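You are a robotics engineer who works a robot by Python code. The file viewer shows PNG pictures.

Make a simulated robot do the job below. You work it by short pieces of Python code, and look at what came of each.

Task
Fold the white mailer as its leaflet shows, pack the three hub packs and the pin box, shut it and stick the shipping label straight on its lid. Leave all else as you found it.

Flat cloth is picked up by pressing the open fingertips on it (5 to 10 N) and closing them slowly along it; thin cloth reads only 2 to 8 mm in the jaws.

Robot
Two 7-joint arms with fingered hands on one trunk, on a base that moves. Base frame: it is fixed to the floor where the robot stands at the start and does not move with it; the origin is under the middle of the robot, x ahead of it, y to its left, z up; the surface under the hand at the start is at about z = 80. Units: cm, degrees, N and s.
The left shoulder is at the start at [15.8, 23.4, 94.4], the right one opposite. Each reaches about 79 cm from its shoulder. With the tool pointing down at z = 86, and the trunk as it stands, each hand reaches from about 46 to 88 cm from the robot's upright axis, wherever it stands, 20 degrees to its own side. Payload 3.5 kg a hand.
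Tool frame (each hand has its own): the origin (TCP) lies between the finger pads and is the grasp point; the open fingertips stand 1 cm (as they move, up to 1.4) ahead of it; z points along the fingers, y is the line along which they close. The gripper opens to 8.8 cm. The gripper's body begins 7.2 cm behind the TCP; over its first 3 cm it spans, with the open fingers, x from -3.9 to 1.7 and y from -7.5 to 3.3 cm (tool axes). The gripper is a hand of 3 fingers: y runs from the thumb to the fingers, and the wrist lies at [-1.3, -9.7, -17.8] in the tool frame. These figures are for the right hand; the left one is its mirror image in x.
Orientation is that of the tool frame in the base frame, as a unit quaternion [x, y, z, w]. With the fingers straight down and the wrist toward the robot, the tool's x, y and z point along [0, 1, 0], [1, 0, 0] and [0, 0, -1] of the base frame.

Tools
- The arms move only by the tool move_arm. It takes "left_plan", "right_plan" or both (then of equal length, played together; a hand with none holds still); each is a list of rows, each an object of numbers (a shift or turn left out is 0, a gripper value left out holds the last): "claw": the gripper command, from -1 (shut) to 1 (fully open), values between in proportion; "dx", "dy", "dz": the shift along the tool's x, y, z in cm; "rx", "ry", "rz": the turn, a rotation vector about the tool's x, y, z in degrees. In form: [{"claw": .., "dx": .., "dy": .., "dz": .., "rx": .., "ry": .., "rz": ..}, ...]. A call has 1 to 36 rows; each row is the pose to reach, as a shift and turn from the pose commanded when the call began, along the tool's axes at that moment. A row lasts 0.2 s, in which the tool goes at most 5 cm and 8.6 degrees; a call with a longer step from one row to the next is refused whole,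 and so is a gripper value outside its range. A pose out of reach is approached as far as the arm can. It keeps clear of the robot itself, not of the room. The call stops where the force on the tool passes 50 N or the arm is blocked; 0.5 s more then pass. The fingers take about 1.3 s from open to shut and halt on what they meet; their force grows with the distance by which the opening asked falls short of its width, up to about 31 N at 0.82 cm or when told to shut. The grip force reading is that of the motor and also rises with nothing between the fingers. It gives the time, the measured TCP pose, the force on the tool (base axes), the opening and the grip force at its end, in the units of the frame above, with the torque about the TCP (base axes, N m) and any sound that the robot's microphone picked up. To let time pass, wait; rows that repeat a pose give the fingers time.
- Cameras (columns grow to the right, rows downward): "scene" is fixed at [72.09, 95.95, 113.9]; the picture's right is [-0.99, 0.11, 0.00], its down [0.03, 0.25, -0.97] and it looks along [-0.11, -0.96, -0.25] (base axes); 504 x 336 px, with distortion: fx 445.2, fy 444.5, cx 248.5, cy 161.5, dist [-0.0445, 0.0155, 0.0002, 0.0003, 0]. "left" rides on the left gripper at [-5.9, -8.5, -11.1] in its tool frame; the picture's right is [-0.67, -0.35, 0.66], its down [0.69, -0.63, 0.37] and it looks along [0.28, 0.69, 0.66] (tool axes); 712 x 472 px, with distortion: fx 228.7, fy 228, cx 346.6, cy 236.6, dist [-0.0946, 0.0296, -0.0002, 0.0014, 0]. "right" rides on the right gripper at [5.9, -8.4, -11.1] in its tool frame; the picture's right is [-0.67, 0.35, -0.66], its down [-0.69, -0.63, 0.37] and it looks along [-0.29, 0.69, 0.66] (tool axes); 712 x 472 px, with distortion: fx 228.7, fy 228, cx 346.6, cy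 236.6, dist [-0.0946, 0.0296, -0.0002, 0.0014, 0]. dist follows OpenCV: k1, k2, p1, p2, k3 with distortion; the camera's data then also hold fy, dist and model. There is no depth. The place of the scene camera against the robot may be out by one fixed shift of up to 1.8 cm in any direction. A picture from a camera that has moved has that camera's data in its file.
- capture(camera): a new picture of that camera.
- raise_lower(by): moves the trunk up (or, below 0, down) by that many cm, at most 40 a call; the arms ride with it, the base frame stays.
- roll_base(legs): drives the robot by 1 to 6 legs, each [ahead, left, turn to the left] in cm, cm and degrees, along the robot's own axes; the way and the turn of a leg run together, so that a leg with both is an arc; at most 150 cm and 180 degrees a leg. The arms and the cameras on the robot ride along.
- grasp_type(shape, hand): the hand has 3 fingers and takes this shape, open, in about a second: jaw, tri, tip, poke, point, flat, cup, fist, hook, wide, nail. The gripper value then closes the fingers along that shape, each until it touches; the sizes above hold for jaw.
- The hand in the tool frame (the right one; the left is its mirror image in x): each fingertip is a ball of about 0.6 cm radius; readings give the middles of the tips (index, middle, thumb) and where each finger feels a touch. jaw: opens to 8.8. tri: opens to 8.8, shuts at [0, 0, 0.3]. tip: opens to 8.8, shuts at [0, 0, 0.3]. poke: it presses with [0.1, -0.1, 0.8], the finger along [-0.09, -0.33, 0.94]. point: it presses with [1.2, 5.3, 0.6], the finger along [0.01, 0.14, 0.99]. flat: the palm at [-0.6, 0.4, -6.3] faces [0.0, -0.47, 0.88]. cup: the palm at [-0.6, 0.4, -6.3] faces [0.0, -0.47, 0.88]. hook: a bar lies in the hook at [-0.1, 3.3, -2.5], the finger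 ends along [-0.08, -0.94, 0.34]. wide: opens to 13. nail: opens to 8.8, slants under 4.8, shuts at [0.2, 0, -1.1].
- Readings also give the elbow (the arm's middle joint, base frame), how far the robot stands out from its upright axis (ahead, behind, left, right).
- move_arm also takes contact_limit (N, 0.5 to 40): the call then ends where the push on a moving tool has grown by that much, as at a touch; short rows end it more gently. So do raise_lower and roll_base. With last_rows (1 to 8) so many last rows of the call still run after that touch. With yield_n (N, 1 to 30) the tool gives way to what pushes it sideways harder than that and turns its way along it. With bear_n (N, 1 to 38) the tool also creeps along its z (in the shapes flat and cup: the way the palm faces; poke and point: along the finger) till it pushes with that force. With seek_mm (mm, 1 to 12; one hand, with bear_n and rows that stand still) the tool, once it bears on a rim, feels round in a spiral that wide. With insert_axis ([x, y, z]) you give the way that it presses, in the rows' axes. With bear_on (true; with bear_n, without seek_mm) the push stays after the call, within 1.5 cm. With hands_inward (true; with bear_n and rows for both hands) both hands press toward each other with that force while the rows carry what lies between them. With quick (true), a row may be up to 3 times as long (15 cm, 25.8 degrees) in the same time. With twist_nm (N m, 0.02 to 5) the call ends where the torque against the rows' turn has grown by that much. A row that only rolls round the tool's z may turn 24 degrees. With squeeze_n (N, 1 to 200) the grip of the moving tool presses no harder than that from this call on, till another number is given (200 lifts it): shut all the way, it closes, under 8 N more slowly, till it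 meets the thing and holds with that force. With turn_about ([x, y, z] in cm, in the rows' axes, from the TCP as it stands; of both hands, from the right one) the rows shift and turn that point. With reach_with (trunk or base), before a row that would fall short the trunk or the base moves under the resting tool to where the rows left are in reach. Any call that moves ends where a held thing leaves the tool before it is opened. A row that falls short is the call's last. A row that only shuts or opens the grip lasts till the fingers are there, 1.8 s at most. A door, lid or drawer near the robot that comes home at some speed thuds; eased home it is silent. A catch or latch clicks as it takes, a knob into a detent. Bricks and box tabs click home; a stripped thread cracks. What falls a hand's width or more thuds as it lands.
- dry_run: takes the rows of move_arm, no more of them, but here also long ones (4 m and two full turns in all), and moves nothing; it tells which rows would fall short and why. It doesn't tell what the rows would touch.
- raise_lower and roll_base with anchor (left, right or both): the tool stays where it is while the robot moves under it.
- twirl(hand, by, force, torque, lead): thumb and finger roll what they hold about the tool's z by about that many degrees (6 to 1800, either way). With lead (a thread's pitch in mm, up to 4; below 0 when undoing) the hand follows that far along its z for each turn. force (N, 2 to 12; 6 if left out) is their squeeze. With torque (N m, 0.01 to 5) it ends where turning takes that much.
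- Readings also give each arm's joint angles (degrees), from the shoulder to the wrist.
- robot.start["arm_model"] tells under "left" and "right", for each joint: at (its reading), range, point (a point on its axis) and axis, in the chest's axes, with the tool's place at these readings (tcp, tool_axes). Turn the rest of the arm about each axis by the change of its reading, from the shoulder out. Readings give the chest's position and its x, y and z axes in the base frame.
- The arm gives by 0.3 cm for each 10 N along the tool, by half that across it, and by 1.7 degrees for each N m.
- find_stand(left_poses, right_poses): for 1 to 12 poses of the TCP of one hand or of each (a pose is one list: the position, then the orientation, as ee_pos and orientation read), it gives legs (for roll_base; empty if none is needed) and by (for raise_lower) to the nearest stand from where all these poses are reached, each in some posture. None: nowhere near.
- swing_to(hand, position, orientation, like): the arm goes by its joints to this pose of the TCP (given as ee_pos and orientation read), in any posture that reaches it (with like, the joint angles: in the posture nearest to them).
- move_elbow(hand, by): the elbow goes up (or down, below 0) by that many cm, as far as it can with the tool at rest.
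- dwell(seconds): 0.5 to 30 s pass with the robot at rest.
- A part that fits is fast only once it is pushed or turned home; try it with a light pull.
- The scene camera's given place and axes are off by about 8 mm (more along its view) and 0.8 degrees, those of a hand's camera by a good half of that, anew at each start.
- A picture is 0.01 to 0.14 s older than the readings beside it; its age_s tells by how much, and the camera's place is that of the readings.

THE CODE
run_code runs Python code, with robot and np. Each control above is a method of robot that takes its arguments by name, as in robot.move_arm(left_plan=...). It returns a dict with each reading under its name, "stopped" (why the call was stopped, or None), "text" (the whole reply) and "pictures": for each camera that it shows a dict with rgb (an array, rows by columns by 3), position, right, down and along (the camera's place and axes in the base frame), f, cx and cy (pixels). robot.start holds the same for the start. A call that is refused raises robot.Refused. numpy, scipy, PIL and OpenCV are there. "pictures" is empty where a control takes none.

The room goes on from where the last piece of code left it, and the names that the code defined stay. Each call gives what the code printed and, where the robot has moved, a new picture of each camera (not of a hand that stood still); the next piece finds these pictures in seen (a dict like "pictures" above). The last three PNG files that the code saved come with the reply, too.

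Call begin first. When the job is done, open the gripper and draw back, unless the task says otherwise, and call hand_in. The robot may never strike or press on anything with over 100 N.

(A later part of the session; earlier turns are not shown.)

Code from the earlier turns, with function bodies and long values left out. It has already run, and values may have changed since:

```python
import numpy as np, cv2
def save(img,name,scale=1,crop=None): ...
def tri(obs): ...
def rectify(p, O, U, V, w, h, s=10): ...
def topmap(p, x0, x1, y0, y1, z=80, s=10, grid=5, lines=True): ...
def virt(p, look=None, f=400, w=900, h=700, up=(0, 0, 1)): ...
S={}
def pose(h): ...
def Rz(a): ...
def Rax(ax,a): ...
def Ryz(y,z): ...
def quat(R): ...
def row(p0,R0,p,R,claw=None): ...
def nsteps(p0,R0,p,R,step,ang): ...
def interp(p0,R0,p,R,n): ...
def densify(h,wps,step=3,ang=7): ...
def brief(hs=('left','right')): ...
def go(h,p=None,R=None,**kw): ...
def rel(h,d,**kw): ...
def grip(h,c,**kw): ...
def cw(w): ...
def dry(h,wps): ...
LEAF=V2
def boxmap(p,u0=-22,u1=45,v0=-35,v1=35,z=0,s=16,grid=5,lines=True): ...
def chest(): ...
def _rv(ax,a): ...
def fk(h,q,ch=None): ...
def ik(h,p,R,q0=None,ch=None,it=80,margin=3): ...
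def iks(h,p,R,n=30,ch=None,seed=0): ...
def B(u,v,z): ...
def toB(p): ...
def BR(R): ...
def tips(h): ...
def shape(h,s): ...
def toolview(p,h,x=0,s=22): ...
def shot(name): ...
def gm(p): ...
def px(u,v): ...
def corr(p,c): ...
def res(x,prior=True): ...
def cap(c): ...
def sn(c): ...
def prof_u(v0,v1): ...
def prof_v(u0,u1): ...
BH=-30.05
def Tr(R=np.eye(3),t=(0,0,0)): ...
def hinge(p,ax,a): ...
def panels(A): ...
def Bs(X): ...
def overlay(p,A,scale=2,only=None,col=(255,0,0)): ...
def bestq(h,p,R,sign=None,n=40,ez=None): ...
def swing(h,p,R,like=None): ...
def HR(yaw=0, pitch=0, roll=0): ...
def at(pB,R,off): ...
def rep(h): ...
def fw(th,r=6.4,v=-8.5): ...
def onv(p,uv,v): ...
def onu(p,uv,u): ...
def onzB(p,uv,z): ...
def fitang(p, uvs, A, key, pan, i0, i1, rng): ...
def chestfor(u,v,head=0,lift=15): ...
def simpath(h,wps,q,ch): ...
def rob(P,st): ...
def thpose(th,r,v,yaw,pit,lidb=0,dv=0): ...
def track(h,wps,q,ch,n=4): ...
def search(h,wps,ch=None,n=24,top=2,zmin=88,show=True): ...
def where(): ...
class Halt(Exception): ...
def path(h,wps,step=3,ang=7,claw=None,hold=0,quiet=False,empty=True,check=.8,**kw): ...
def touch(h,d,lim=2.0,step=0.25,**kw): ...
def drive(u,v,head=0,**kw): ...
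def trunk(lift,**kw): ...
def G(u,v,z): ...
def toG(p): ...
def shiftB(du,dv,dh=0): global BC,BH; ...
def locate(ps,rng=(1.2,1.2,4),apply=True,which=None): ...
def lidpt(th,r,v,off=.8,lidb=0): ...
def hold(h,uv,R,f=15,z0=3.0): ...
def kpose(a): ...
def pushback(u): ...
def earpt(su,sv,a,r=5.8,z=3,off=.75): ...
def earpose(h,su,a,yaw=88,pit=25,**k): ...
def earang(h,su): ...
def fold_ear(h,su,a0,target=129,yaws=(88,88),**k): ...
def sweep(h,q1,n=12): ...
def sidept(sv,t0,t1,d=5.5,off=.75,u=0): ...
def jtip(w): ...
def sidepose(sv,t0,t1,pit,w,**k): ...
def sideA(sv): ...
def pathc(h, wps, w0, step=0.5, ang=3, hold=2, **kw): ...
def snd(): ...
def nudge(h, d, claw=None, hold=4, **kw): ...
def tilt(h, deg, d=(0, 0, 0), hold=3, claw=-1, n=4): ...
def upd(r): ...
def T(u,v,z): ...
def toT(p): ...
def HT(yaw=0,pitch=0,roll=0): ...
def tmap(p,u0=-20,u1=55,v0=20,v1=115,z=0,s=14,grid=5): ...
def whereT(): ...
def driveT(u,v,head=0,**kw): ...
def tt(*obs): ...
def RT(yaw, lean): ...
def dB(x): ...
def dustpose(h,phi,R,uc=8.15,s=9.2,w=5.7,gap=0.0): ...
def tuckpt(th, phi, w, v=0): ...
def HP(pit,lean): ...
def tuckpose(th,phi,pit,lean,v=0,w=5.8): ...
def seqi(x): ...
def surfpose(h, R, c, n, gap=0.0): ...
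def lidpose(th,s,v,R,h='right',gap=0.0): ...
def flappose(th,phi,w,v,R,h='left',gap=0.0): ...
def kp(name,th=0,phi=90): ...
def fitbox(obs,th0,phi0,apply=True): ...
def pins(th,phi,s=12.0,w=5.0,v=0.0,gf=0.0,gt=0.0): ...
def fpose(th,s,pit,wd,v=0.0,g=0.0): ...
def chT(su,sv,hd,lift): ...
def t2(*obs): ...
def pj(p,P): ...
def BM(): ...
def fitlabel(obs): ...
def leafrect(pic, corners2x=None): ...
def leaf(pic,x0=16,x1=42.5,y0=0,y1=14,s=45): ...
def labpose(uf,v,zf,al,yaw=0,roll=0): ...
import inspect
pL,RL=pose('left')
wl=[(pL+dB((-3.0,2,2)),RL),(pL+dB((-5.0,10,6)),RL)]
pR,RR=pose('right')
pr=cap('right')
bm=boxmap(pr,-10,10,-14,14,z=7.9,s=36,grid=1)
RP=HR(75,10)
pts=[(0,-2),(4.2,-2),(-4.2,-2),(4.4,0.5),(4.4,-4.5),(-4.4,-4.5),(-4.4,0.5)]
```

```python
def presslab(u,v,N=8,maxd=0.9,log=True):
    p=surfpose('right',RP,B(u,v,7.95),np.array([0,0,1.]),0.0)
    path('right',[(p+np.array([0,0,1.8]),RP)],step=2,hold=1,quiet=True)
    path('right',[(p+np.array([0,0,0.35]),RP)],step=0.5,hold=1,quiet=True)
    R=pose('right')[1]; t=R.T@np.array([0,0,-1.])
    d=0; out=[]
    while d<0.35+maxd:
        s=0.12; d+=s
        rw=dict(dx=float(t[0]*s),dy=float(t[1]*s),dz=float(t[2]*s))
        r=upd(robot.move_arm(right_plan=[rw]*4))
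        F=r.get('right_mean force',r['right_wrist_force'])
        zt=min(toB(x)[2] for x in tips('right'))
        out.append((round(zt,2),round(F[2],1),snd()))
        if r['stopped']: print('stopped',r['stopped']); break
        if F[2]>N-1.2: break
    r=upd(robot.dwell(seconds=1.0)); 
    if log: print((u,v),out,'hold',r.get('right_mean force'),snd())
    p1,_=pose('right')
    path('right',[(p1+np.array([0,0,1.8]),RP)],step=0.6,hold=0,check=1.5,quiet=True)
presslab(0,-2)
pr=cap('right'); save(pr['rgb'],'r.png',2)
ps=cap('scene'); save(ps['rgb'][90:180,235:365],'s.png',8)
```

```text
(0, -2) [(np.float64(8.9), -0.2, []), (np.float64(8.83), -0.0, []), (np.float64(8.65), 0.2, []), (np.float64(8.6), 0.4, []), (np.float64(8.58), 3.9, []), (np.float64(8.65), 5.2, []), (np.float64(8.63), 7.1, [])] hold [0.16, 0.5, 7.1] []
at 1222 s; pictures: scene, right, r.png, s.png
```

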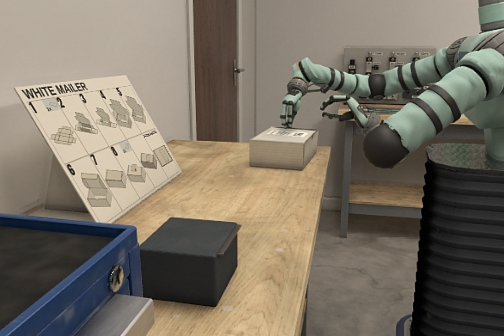

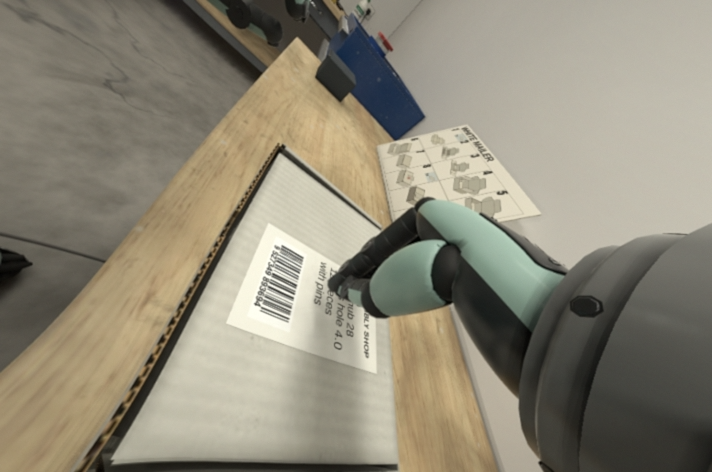

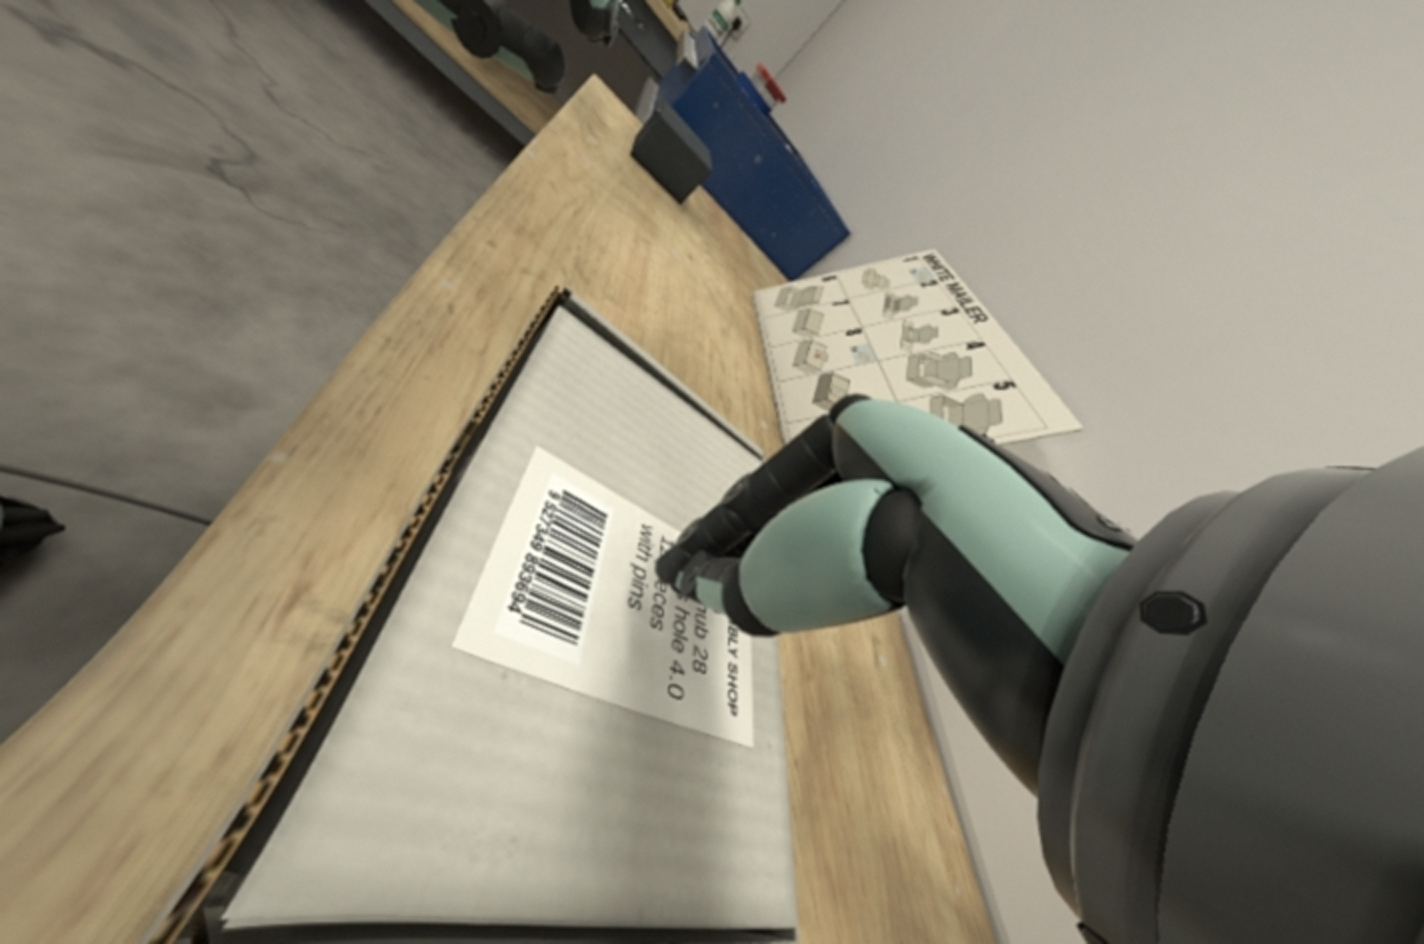

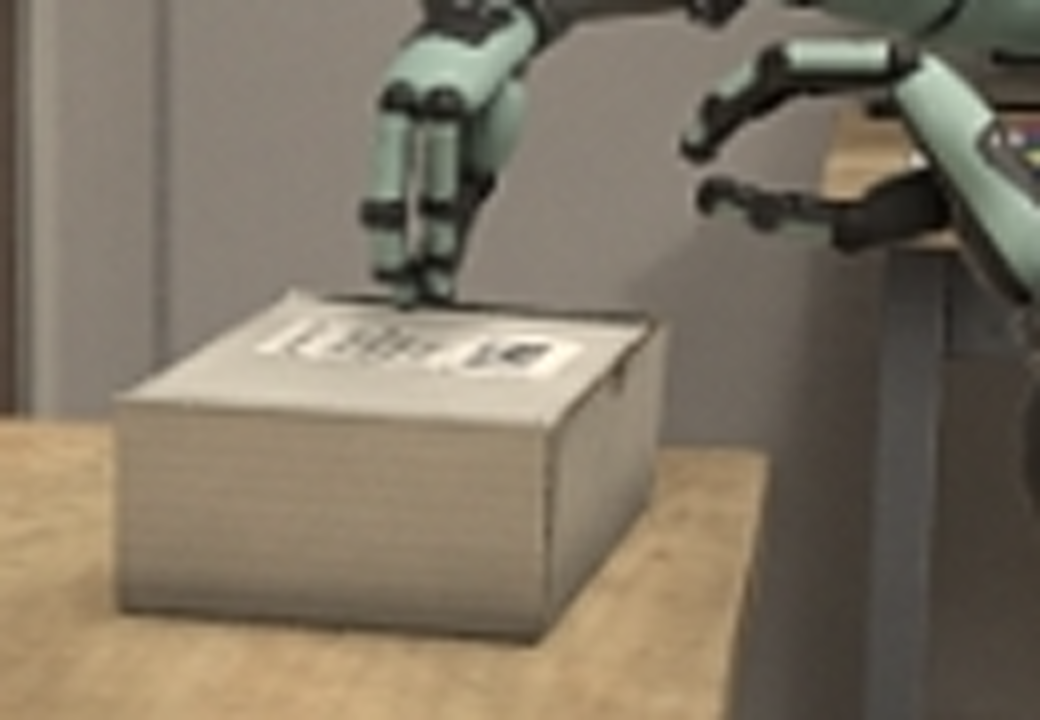

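```python
for u,v in [(4.0,-2),(4.3,0.5),(4.3,-4.5),(0,-4.6),(0,0.6),(-4.3,0.5),(-4.3,-4.5),(-4.0,-2),(0,-2)]:
    presslab(u,v,N=9.5,maxd=1.1)
path('right',[(B(8,-4,22),HR(75,5))],step=2,hold=3,check=1.5)
pr=cap('right')
save(boxmap(pr,-10,10,-14,14,z=7.9,s=36,grid=1),'bm.png',1)
ps=cap('scene'); save(ps['rgb'][90:180,235:365],'s.png',8)
```

```text
(4.0, -2) [(np.float64(8.93), 0.4, []), (np.float64(8.8), -0.1, []), (np.float64(8.73), 0.3, []), (np.float64(8.71), 3.2, []), (np.float64(8.74), 5.3, []), (np.float64(8.66), 7.5, []), (np.float64(8.66), 6.9, []), (np.float64(8.62), 10.8, [])] hold [0.14, 0.25, 11.28] []
(4.3, 0.5) [(np.float64(8.94), -0.1, []), (np.float64(8.68), 0.2, []), (np.float64(8.64), 1.4, []), (np.float64(8.63), 3.6, []), (np.float64(8.6), 5.7, []), (np.float64(8.7), 7.0, []), (np.float64(8.68), 9.1, [])] hold [1.56, -0.72, 9.76] []
(4.3, -4.5) [(np.float64(8.89), -0.1, []), (np.float64(8.74), 0.1, []), (np.float64(8.72), 1.1, []), (np.float64(8.71), 3.5, []), (np.float64(8.7), 5.7, []), (np.float64(8.68), 7.7, []), (np.float64(8.66), 9.2, [])] hold [-0.52, 0.74, 9.04] []
(0, -4.6) [(np.float64(8.97), -0.3, []), (np.float64(8.82), 0.1, []), (np.float64(8.75), -0.3, []), (np.float64(8.47), 0.2, []), (np.float64(8.54), 3.0, []), (np.float64(8.53), 5.4, []), (np.float64(8.51), 7.3, []), (np.float64(8.63), 9.5, [])] hold [0.41, -1.03, 9.35] []
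(0, 0.6) [(np.float64(8.89), -0.5, []), (np.float64(8.93), -0.1, []), (np.float64(8.79), -0.7, []), (np.float64(8.62), -0.2, []), (np.float64(8.65), 2.9, []), (np.float64(8.57), 5.4, []), (np.float64(8.56), 5.3, []), (np.float64(8.55), 7.4, []), (np.float64(8.48), 10.8, [])] hold [-0.03, -0.12, 11.04] []
(-4.3, 0.5) [(np.float64(9.12), -0.1, []), (np.float64(9.05), -0.1, []), (np.float64(8.98), -0.2, []), (np.float64(8.81), 0.0, []), (np.float64(8.71), -0.1, []), (np.float64(8.64), -0.1, []), (np.float64(8.58), 1.9, []), (np.float64(8.57), 3.8, []), (np.float64(8.53), 7.5, []), (np.float64(8.53), 8.1, []), (np.float64(8.55), 9.6, [])] hold [0.86, 0.58, 9.63] []
(-4.3, -4.5) [(np.float64(9.12), -0.5, []), (np.float64(8.87), -0.2, []), (np.float64(8.79), -0.0, []), (np.float64(8.77), 0.1, []), (np.float64(8.52), 0.0, []), (np.float64(8.49), 2.6, []), (np.float64(8.48), 3.5, []), (np.float64(8.55), 5.6, []), (np.float64(8.54), 7.4, []), (np.float64(8.52), 9.6, [])] hold [0.18, 0.38, 9.32] []
(-4.0, -2) [(np.float64(9.0), -0.2, []), (np.float64(9.01), 0.2, []), (np.float64(8.71), -0.1, []), (np.float64(8.57), 0.2, []), (np.float64(8.54), 1.1, []), (np.float64(8.56), 3.4, []), (np.float64(8.55), 5.7, []), (np.float64(8.52), 7.8, []), (np.float64(8.51), 9.2, [])] hold [0.35, 0.46, 9.28] []
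(0, -2) [(np.float64(9.1), 0.0, []), (np.float64(8.9), 0.0, []), (np.float64(8.81), 0.2, []), (np.float64(8.73), 0.3, []), (np.float64(8.72), 3.6, []), (np.float64(8.7), 5.6, []), (np.float64(8.68), 7.4, []), (np.float64(8.64), 9.1, [])] hold [0.13, 0.12, 9.35] []
right p [ 55.04 -41.12 101.81] y [0.62 0.78 0.09] z [ 0.06  0.07 -1.  ] F [0.5, 0.4, 0.6] w 0.0 ff 11.9 q [96, 26, -39, 34, 121, -95, -23] stop None
at 1330 s; pictures: scene, right, bm.png, s.png
```

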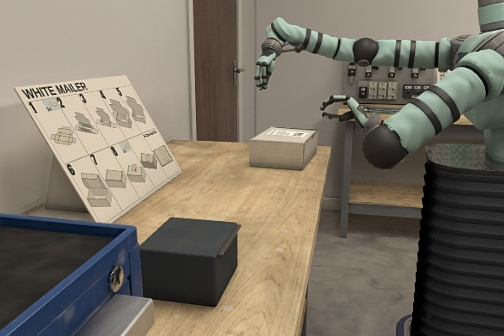

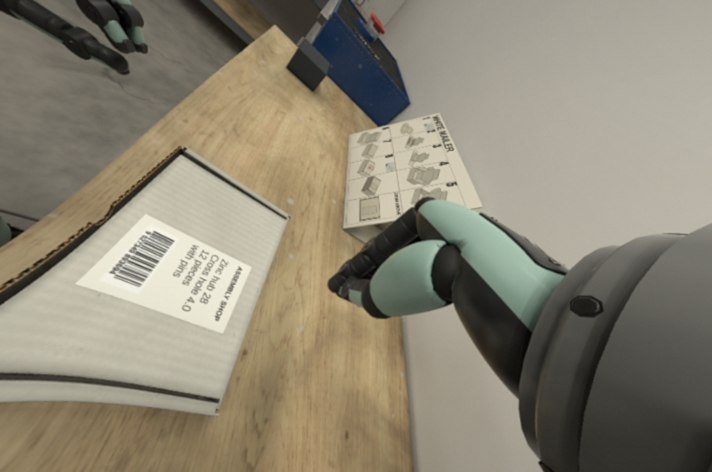

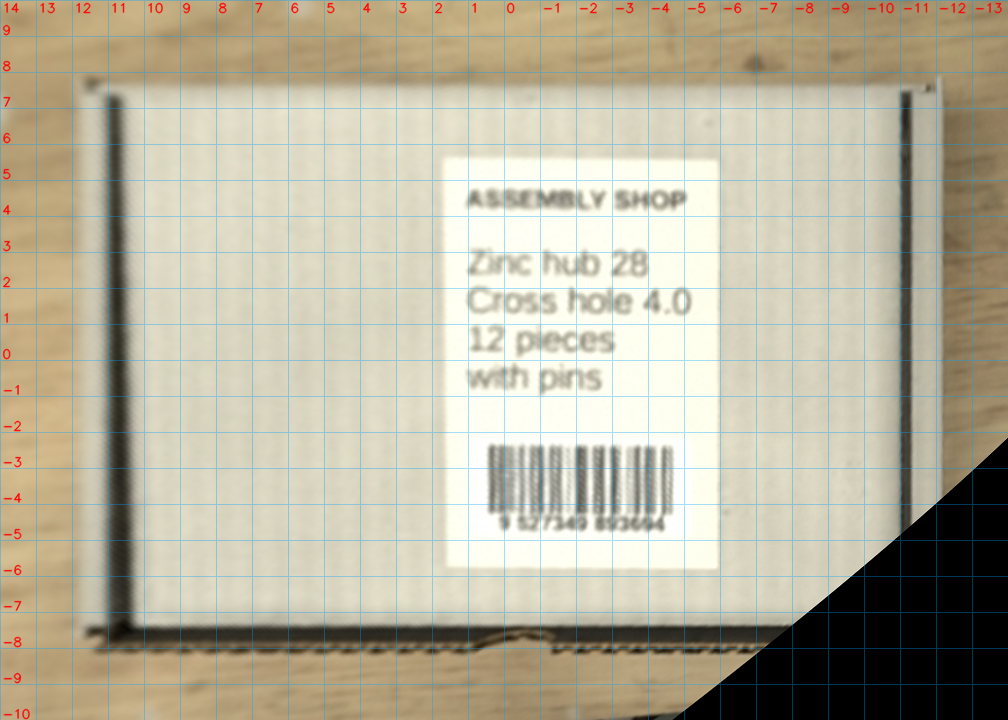

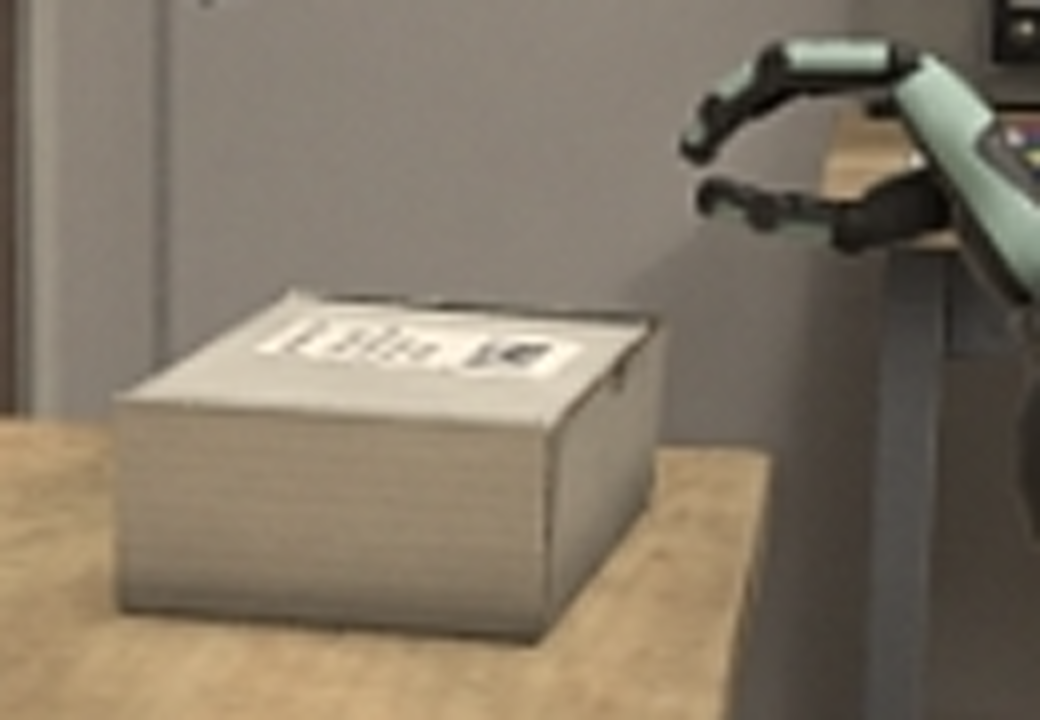

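```python
import os
print(os.getcwd()); print(sorted(os.listdir('.')))
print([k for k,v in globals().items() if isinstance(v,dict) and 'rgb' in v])
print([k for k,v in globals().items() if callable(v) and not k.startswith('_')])
```

```text
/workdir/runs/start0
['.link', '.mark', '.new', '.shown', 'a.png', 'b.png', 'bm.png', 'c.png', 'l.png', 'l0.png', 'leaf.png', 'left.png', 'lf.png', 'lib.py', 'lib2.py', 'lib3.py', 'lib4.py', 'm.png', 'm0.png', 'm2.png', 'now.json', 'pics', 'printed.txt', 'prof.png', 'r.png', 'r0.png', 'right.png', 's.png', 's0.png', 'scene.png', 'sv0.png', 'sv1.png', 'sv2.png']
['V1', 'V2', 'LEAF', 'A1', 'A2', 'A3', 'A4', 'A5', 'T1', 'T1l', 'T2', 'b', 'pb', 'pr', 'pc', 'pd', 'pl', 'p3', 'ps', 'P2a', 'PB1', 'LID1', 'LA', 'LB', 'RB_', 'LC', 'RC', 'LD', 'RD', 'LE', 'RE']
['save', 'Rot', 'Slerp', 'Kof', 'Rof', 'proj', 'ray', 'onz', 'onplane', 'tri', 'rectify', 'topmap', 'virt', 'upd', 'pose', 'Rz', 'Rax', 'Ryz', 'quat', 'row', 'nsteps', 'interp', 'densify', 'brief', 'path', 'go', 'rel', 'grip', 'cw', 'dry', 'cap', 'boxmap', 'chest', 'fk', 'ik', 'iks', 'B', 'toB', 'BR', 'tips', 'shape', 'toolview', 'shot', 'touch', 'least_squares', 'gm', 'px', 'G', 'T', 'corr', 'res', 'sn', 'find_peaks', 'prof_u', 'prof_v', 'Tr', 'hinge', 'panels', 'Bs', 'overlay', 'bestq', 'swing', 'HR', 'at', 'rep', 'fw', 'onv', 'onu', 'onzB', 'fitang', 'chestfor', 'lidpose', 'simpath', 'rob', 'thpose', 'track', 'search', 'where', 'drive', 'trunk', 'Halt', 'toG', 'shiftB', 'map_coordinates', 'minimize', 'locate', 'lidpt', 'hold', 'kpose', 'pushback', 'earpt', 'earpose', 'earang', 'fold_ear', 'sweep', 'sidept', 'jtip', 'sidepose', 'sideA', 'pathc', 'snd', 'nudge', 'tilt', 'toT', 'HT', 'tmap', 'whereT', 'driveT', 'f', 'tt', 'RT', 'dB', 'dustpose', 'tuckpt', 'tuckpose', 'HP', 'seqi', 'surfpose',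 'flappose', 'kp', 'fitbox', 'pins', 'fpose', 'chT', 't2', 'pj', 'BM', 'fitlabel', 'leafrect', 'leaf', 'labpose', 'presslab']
at 1330 s; pictures: none, as the robot has not moved
```

View /workdir/runs/start0/leaf.png

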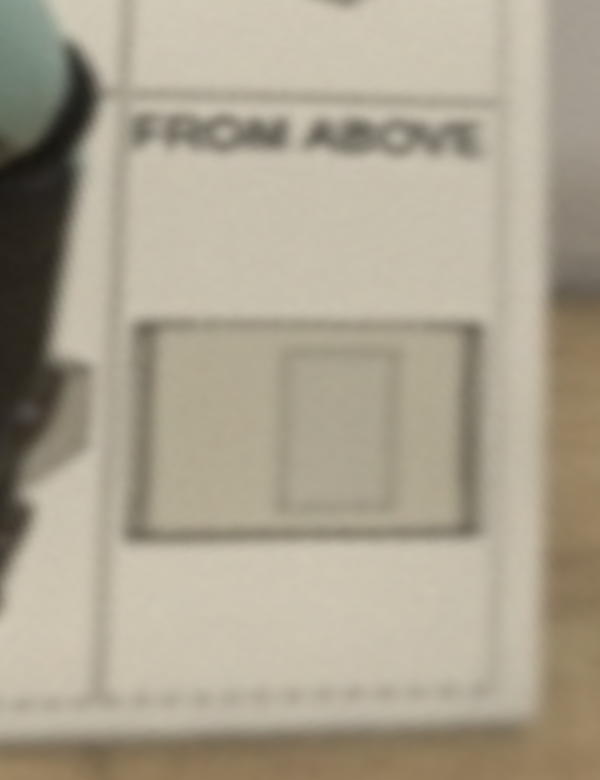

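```python
save(LEAF['rgb'],'a.png',2)
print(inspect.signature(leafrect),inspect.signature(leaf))
```

```text
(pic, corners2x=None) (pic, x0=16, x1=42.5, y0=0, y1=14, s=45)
at 1330 s; pictures: a.png
```

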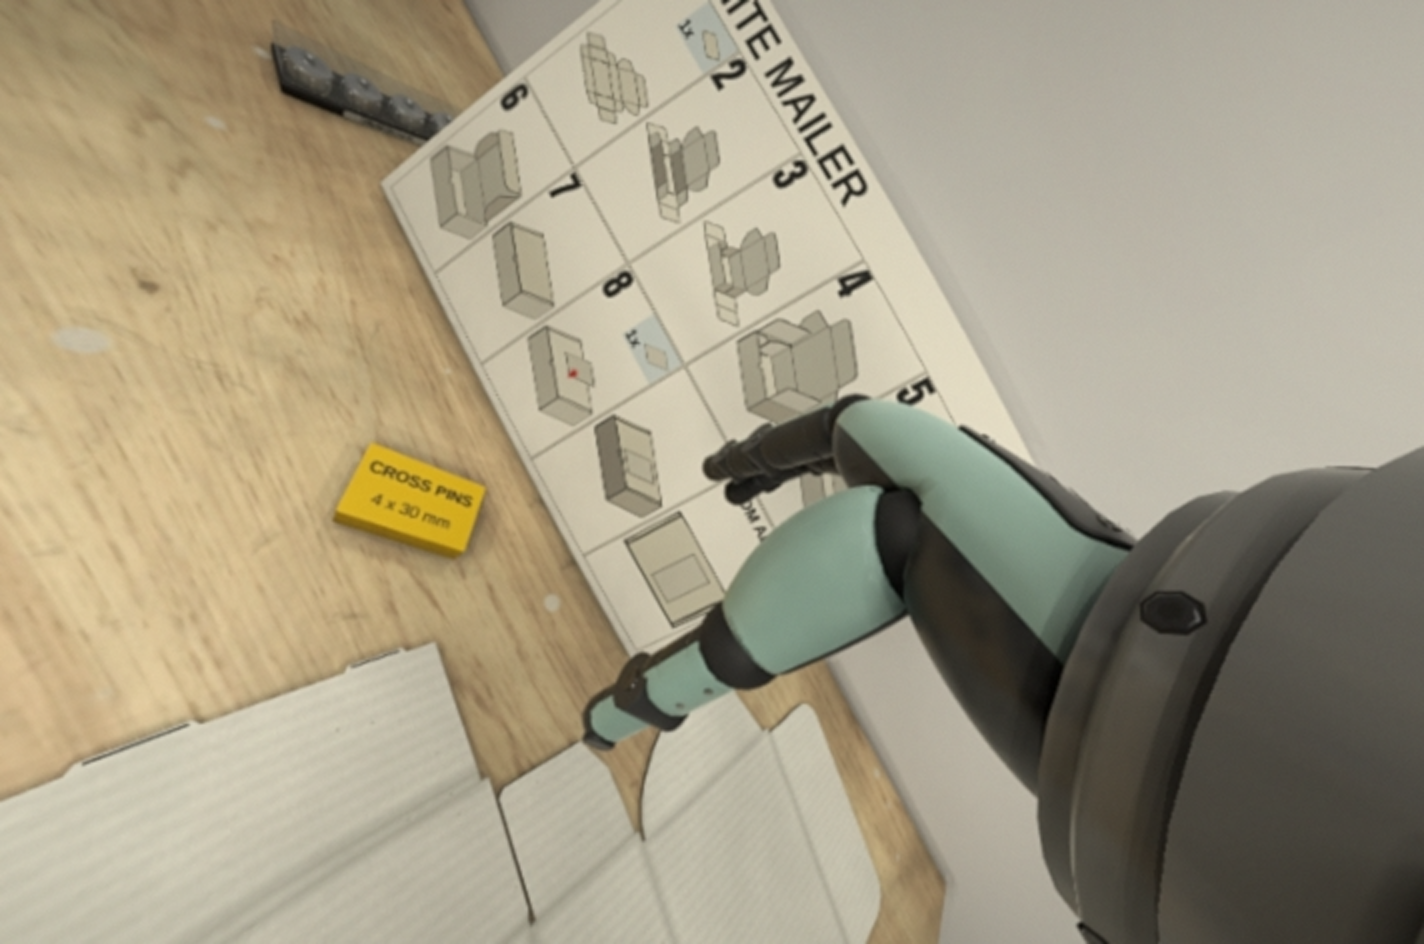

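```python
bm0=boxmap(pr,-10,10,-14,14,z=7.9,s=36,grid=1)
p=surfpose('right',RP,B(-0.5,-2,7.95),np.array([0,0,1.]),0.0)
path('right',[(p+np.array([0,0,1.8]),RP)],step=2,hold=1,quiet=True)
path('right',[(p+np.array([0,0,0.1]),RP)],step=0.5,hold=1,quiet=True)
r=upd(robot.move_arm(right_plan=[{}]*8,bear_n=2)); print(r.get('right_mean force'),r['stopped'])
pa=cap('right'); p0,R=pose('right')
t=R.T@dB((1,0,0))
rows=[dict(dx=float(t[0]*k*.1),dy=float(t[1]*k*.1),dz=float(t[2]*k*.1)) for k in range(1,11)]
r=upd(robot.move_arm(right_plan=rows+[rows[-1]]*2,bear_n=2)); print(r['right_wrist_force'],r.get('right_mean force'),r['stopped'],snd())
p1,_=pose('right'); print(toB(p0),toB(p1))
pb_=cap('right')
save(np.hstack([pa['rgb'][130:472,40:420],pb_['rgb'][130:472,40:420]]),'a.png',2)
path('right',[(p1+np.array([0,0,1.8]),RP)],step=0.6,hold=0,check=1.5,quiet=True)
path('right',[(B(8,-4,22),HR(75,5))],step=2,hold=3,check=1.5)
pr=cap('right')
save(boxmap(pr,-10,10,-14,14,z=7.9,s=36,grid=1),'bm.png',1)
```

```text
[-0.03, 0.27, 1.91] None
[-0.4, 0.3, 1.6] [-0.28, 0.27, 1.56] None []
[-0.95854223 -2.05497533  8.92      ] [ 0.14566669 -2.09525759  9.07      ]
right p [ 55.08 -41.3  101.86] y [0.61 0.78 0.09] z [ 0.06  0.07 -1.  ] F [-0.7, -0.6, 0.1] w 0.0 ff 12.1 q [96, 25, -38, 33, 120, -96, -23] stop None
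at 1342 s; pictures: scene, a.png, bm.png
```

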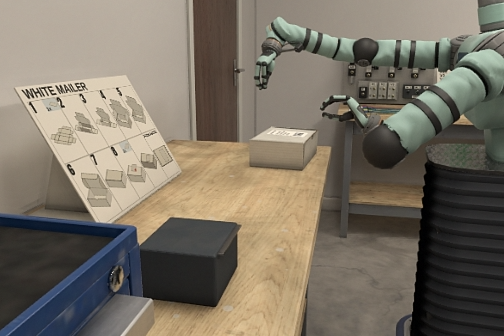

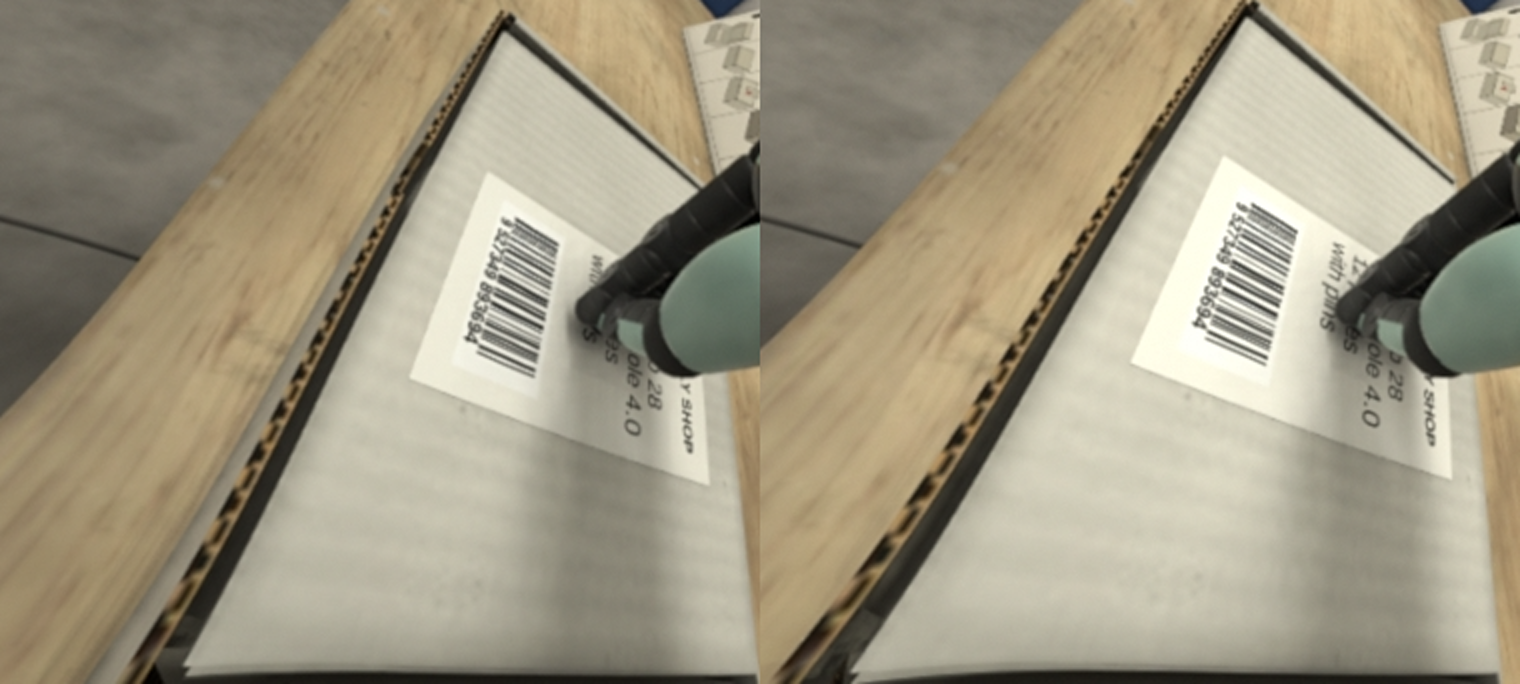

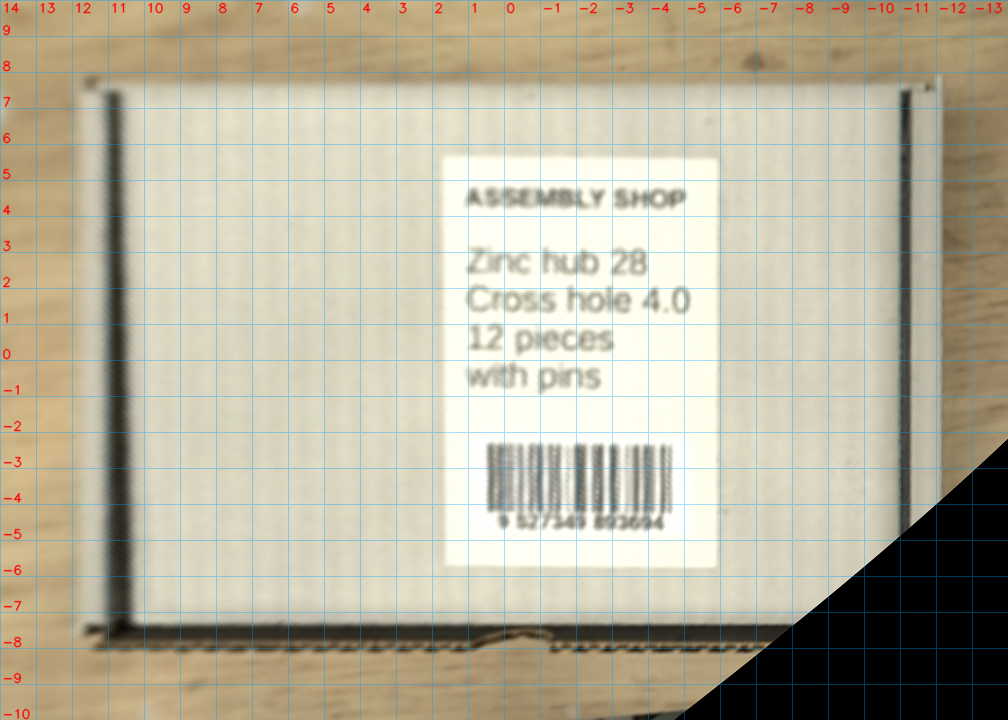

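```python
p=surfpose('right',RP,B(-4,-2,7.85),np.array([0,0,1.]),0.0)
path('right',[(p+np.array([0,0,1.8]),RP)],step=2,hold=1,quiet=True)
path('right',[(p+np.array([0,0,0.15]),RP)],step=0.5,hold=1,quiet=True)
r=upd(robot.move_arm(right_plan=[{}]*8,bear_n=3)); print(r.get('right_mean force'),r['stopped'])
for seg in range(4):
    p0,R=pose('right'); t=R.T@dB((1,0,0.015))
    rows=[dict(dx=float(t[0]*k*.25),dy=float(t[1]*k*.25),dz=float(t[2]*k*.25)) for k in range(1,9)]
    r=upd(robot.move_arm(right_plan=rows,bear_n=3)); print(np.round(toB(pose('right')[0]),2),r['right_wrist_force'],r['stopped'],snd())
    if r['stopped']: break
p1,_=pose('right')
path('right',[(p1+np.array([0,0,1.8]),RP)],step=0.6,hold=0,check=1.5,quiet=True)
path('right',[(B(8,-4,22),HR(75,5))],step=2,hold=3,check=1.5)
pr=cap('right')
save(boxmap(pr,-10,10,-14,14,z=7.9,s=36,grid=1),'bm.png',1)
```

```text
[0.23, 0.03, 1.79] None
[-2.62 -2.16  8.87] [0.8, -0.3, 1.3] None []
[-0.63 -2.2   8.91] [-0.3, -0.7, 1.6] None []
[ 1.25 -2.11  8.93] [-1.2, -0.1, 2.9] None []
[ 3.19 -2.02  8.97] [-1.1, 1.1, 4.8] None []
right p [ 55.32 -41.5  101.93] y [0.61 0.79 0.09] z [ 0.05  0.07 -1.  ] F [-0.5, -1.0, -0.4] w 0.0 ff 12.3 q [98, 24, -36, 27, 120, -97, -26] stop None
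at 1362 s; pictures: scene, bm.png
```

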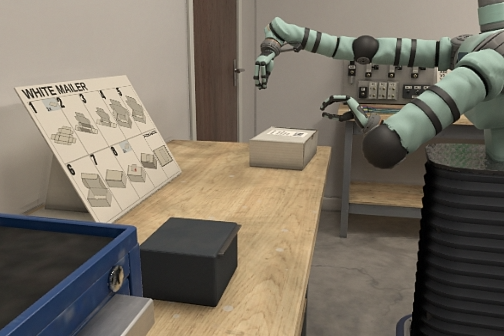

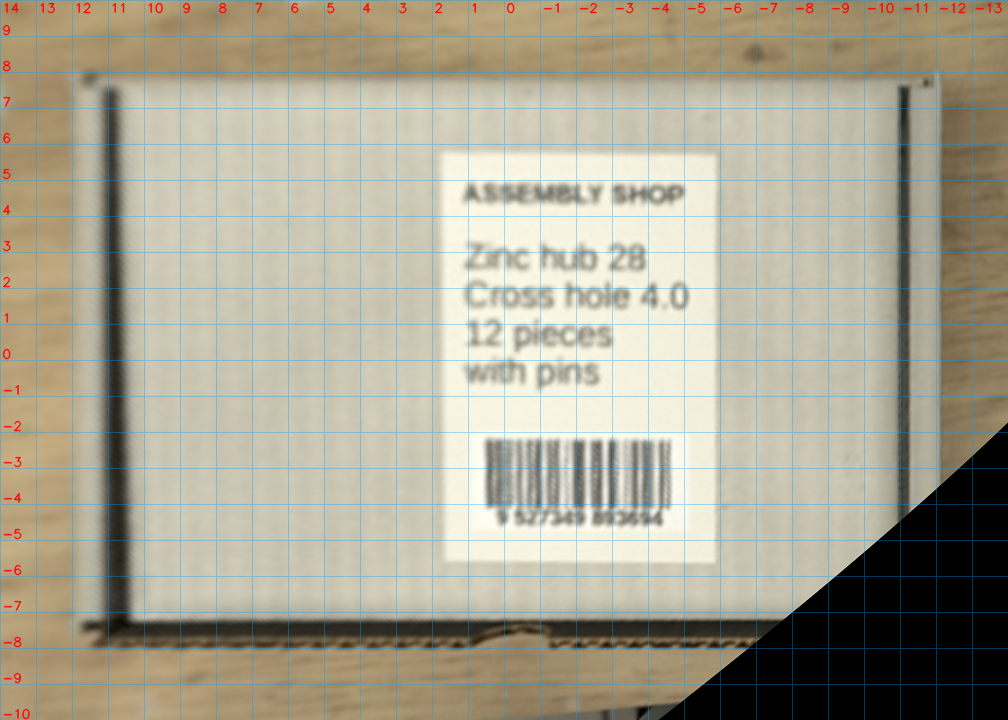

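```python
grip('right',cw(5.0))
print(S['right_fingertips'],S['right_width'])
RT2=HR(90,14)
tt_=np.array(S['right_fingertips'][2])
def thp(u,v,z): return B(u,v,z)-RT2@tt_
print(dry('right',[(thp(0,-2.5,12),RT2),(thp(0,-2.5,8.5),RT2)]))
RT2b=HR(80,14)
print(dry('right',[(B(0,-2.5,12)-RT2b@tt_,RT2b),(B(0,-2.5,8.5)-RT2b@tt_,RT2b)]))
```

```text
right p [ 55.32 -41.5  101.93] y [0.61 0.79 0.09] z [ 0.05  0.07 -1.  ] F [-0.1, -0.2, 0.1] w 5.08 ff 0.0 q [98, 24, -36, 27, 120, -97, -26] stop None
[[0.45, 3.16, 0.38], [-0.91, 3.02, 0.37], [-0.04, -3.2, 0.27]] 5.08
every row is in reach
right fingertips at the last pose, as now bent (base frame): [[49.8, -30.8, 90.0], [51.0, -31.4, 90.1], [47.8, -36.6, 88.6]]
every row is in reach
right fingertips at the last pose, as now bent (base frame): [[50.8, -31.2, 90.0], [51.9, -32.0, 90.1], [47.8, -36.6, 88.6]]
at 1363 s; pictures: scene, right
```

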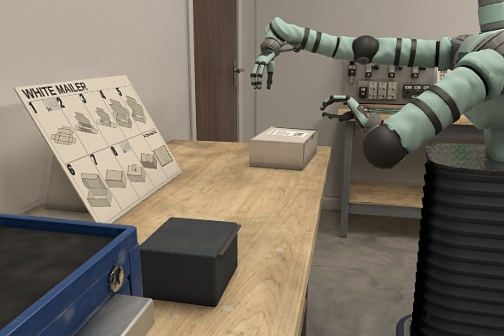

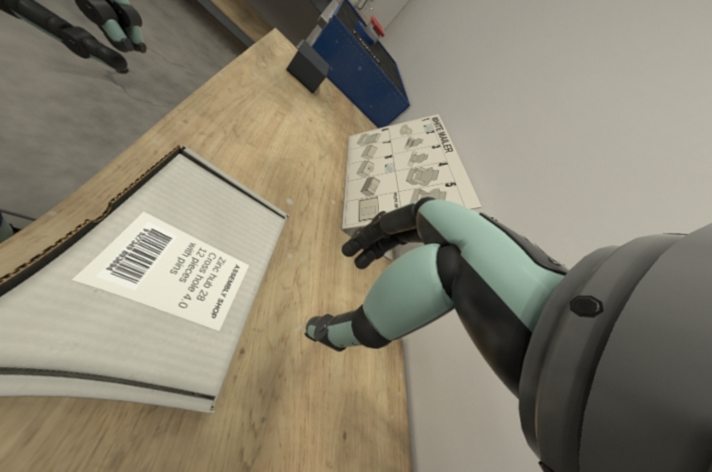

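```python
grip('right',cw(7.5))
ft=np.array(S['right_fingertips']); print(ft)
for yaw in (90,80,70):
  for pit in (1,):
    R_=HR(yaw,pit); print(yaw,pit,dry('right',[(B(0,-2.5,12)-R_@ft[2],R_),(B(0,-2.5,8.4)-R_@ft[2],R_)]))
```

```text
right p [ 55.32 -41.5  101.93] y [0.61 0.79 0.09] z [ 0.05  0.07 -1.  ] F [0.8, -0.1, 0.9] w 7.6 ff 0.1 q [98, 24, -36, 27, 120, -97, -26] stop None
[[ 0.47  4.33  0.34]
 [-0.97  4.35  0.23]
 [ 0.02 -4.4   0.39]]
90 1 every row is in reach
right fingertips at the last pose, as now bent (base frame): [[50.8, -28.5, 88.6], [52.1, -29.0, 88.7], [47.9, -36.7, 88.6]]
80 1 every row is in reach
right fingertips at the last pose, as now bent (base frame): [[52.2, -29.1, 88.6], [53.4, -29.9, 88.7], [47.8, -36.7, 88.6]]
70 1 every row is in reach
right fingertips at the last pose, as now bent (base frame): [[53.5, -30.0, 88.6], [54.5, -31.0, 88.7], [47.8, -36.7, 88.6]]
at 1364 s; pictures: scene, right
```

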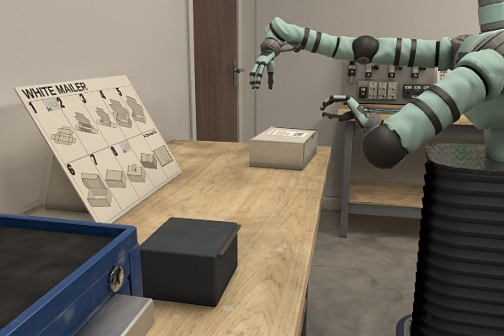

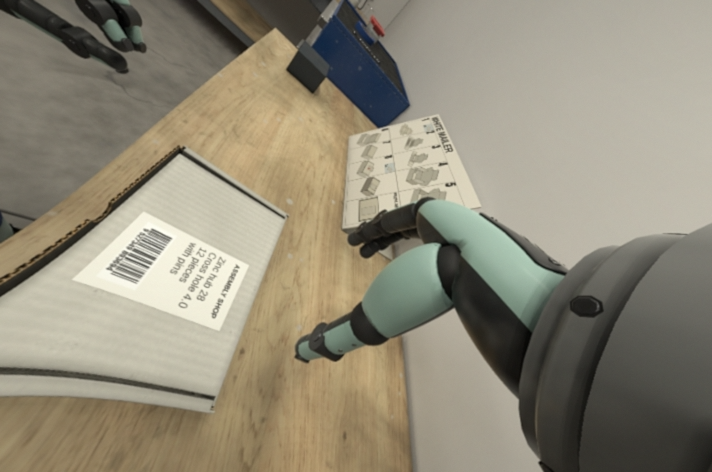

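```python
R_=HR(88,3)
path('right',[(B(0,-2.5,12)-R_@ft[2],R_)],step=2,hold=1,quiet=True)
path('right',[(B(0,-2.5,8.85)-R_@ft[2],R_)],step=0.5,hold=2,quiet=True)
def stepB(d,n=4):
    t=pose('right')[1].T@dB(d); rw=dict(dx=float(t[0]),dy=float(t[1]),dz=float(t[2]))
    r=upd(robot.move_arm(right_plan=[rw]*n))
    F=np.array(r.get('right_mean force',r['right_wrist_force'])); Fb=Rz(BH).T@F
    print(np.round(toB(tips('right')[2]),2),np.round(Fb,1),r.get('right_touch'),r['stopped'])
    if r['stopped']: raise Halt(r['stopped'])
    return Fb
for i in range(9):
    F=stepB((0,0,-0.1))
    if F[2]>2.3: break
pa=cap('right')
for i in range(5):
    F=stepB((0,0.16,0))
pb_=cap('right')
save(np.hstack([pa['rgb'][130:472,40:420],pb_['rgb'][130:472,40:420]]),'a.png',2)
p1,_=pose('right')
path('right',[(p1+np.array([0,0,2.5]),R_)],step=0.6,hold=0,check=1.5,quiet=True)
path('right',[(B(8,-4,22),HR(75,5))],step=2,hold=3,check=1.5)
pr=cap('right')
save(boxmap(pr,-10,10,-14,14,z=7.9,s=36,grid=1),'bm.png',1)
```

```text
[-0.04 -2.68  8.78] [ 0.  -0.1 -0.1] None None
[-0.06 -2.98  8.65] [ 0.1 -0.1 -0.2] None None
[-0.13 -2.79  8.59] [ 0.1  0.2 -0.2] None None
[-0.14 -2.9   8.44] [ 0.  -0.3 -0.3] None None
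[ 0.07 -2.91  8.4 ] [0.1 0.1 0.2] None None
[-0.03 -2.7   8.39] [-0.2 -0.1  0.7] [None, None, [-0.05, -4.49, 0.81]] None
[-0.05 -2.71  8.39] [-0.2  0.4  2. ] [None, None, [-0.03, -4.76, 0.79]] None
[-0.03 -2.66  8.42] [0.5 0.8 4. ] [None, None, [-0.01, -4.77, 0.79]] None
[ 0.01 -2.76  8.44] [0.8 0.1 3.9] [None, None, [0.02, -4.81, 0.82]] None
[ 0.01 -2.78  8.41] [ 0.7 -0.7  4.5] [None, None, [-0.13, -4.88, 0.82]] None
[-0.   -2.71  8.48] [ 0.2 -2.2  5. ] [None, None, [-0.08, -4.84, 0.88]] None
[-0.22 -2.35  8.38] [-0.7 -2.2  5.5] [None, None, [-0.2, -4.89, 0.72]] None
[-0.12 -2.16  8.56] [-0.6 -1.9  5.5] [None, None, [-0.1, -4.9, 0.82]] None
right p [ 54.88 -41.52 101.83] y [0.61 0.79 0.09] z [ 0.05  0.07 -1.  ] F [-0.5, -0.2, 1.0] w 7.65 ff 0.0 q [96, 25, -36, 33, 119, -96, -23] stop None
at 1385 s; pictures: scene, right, a.png, bm.png
```

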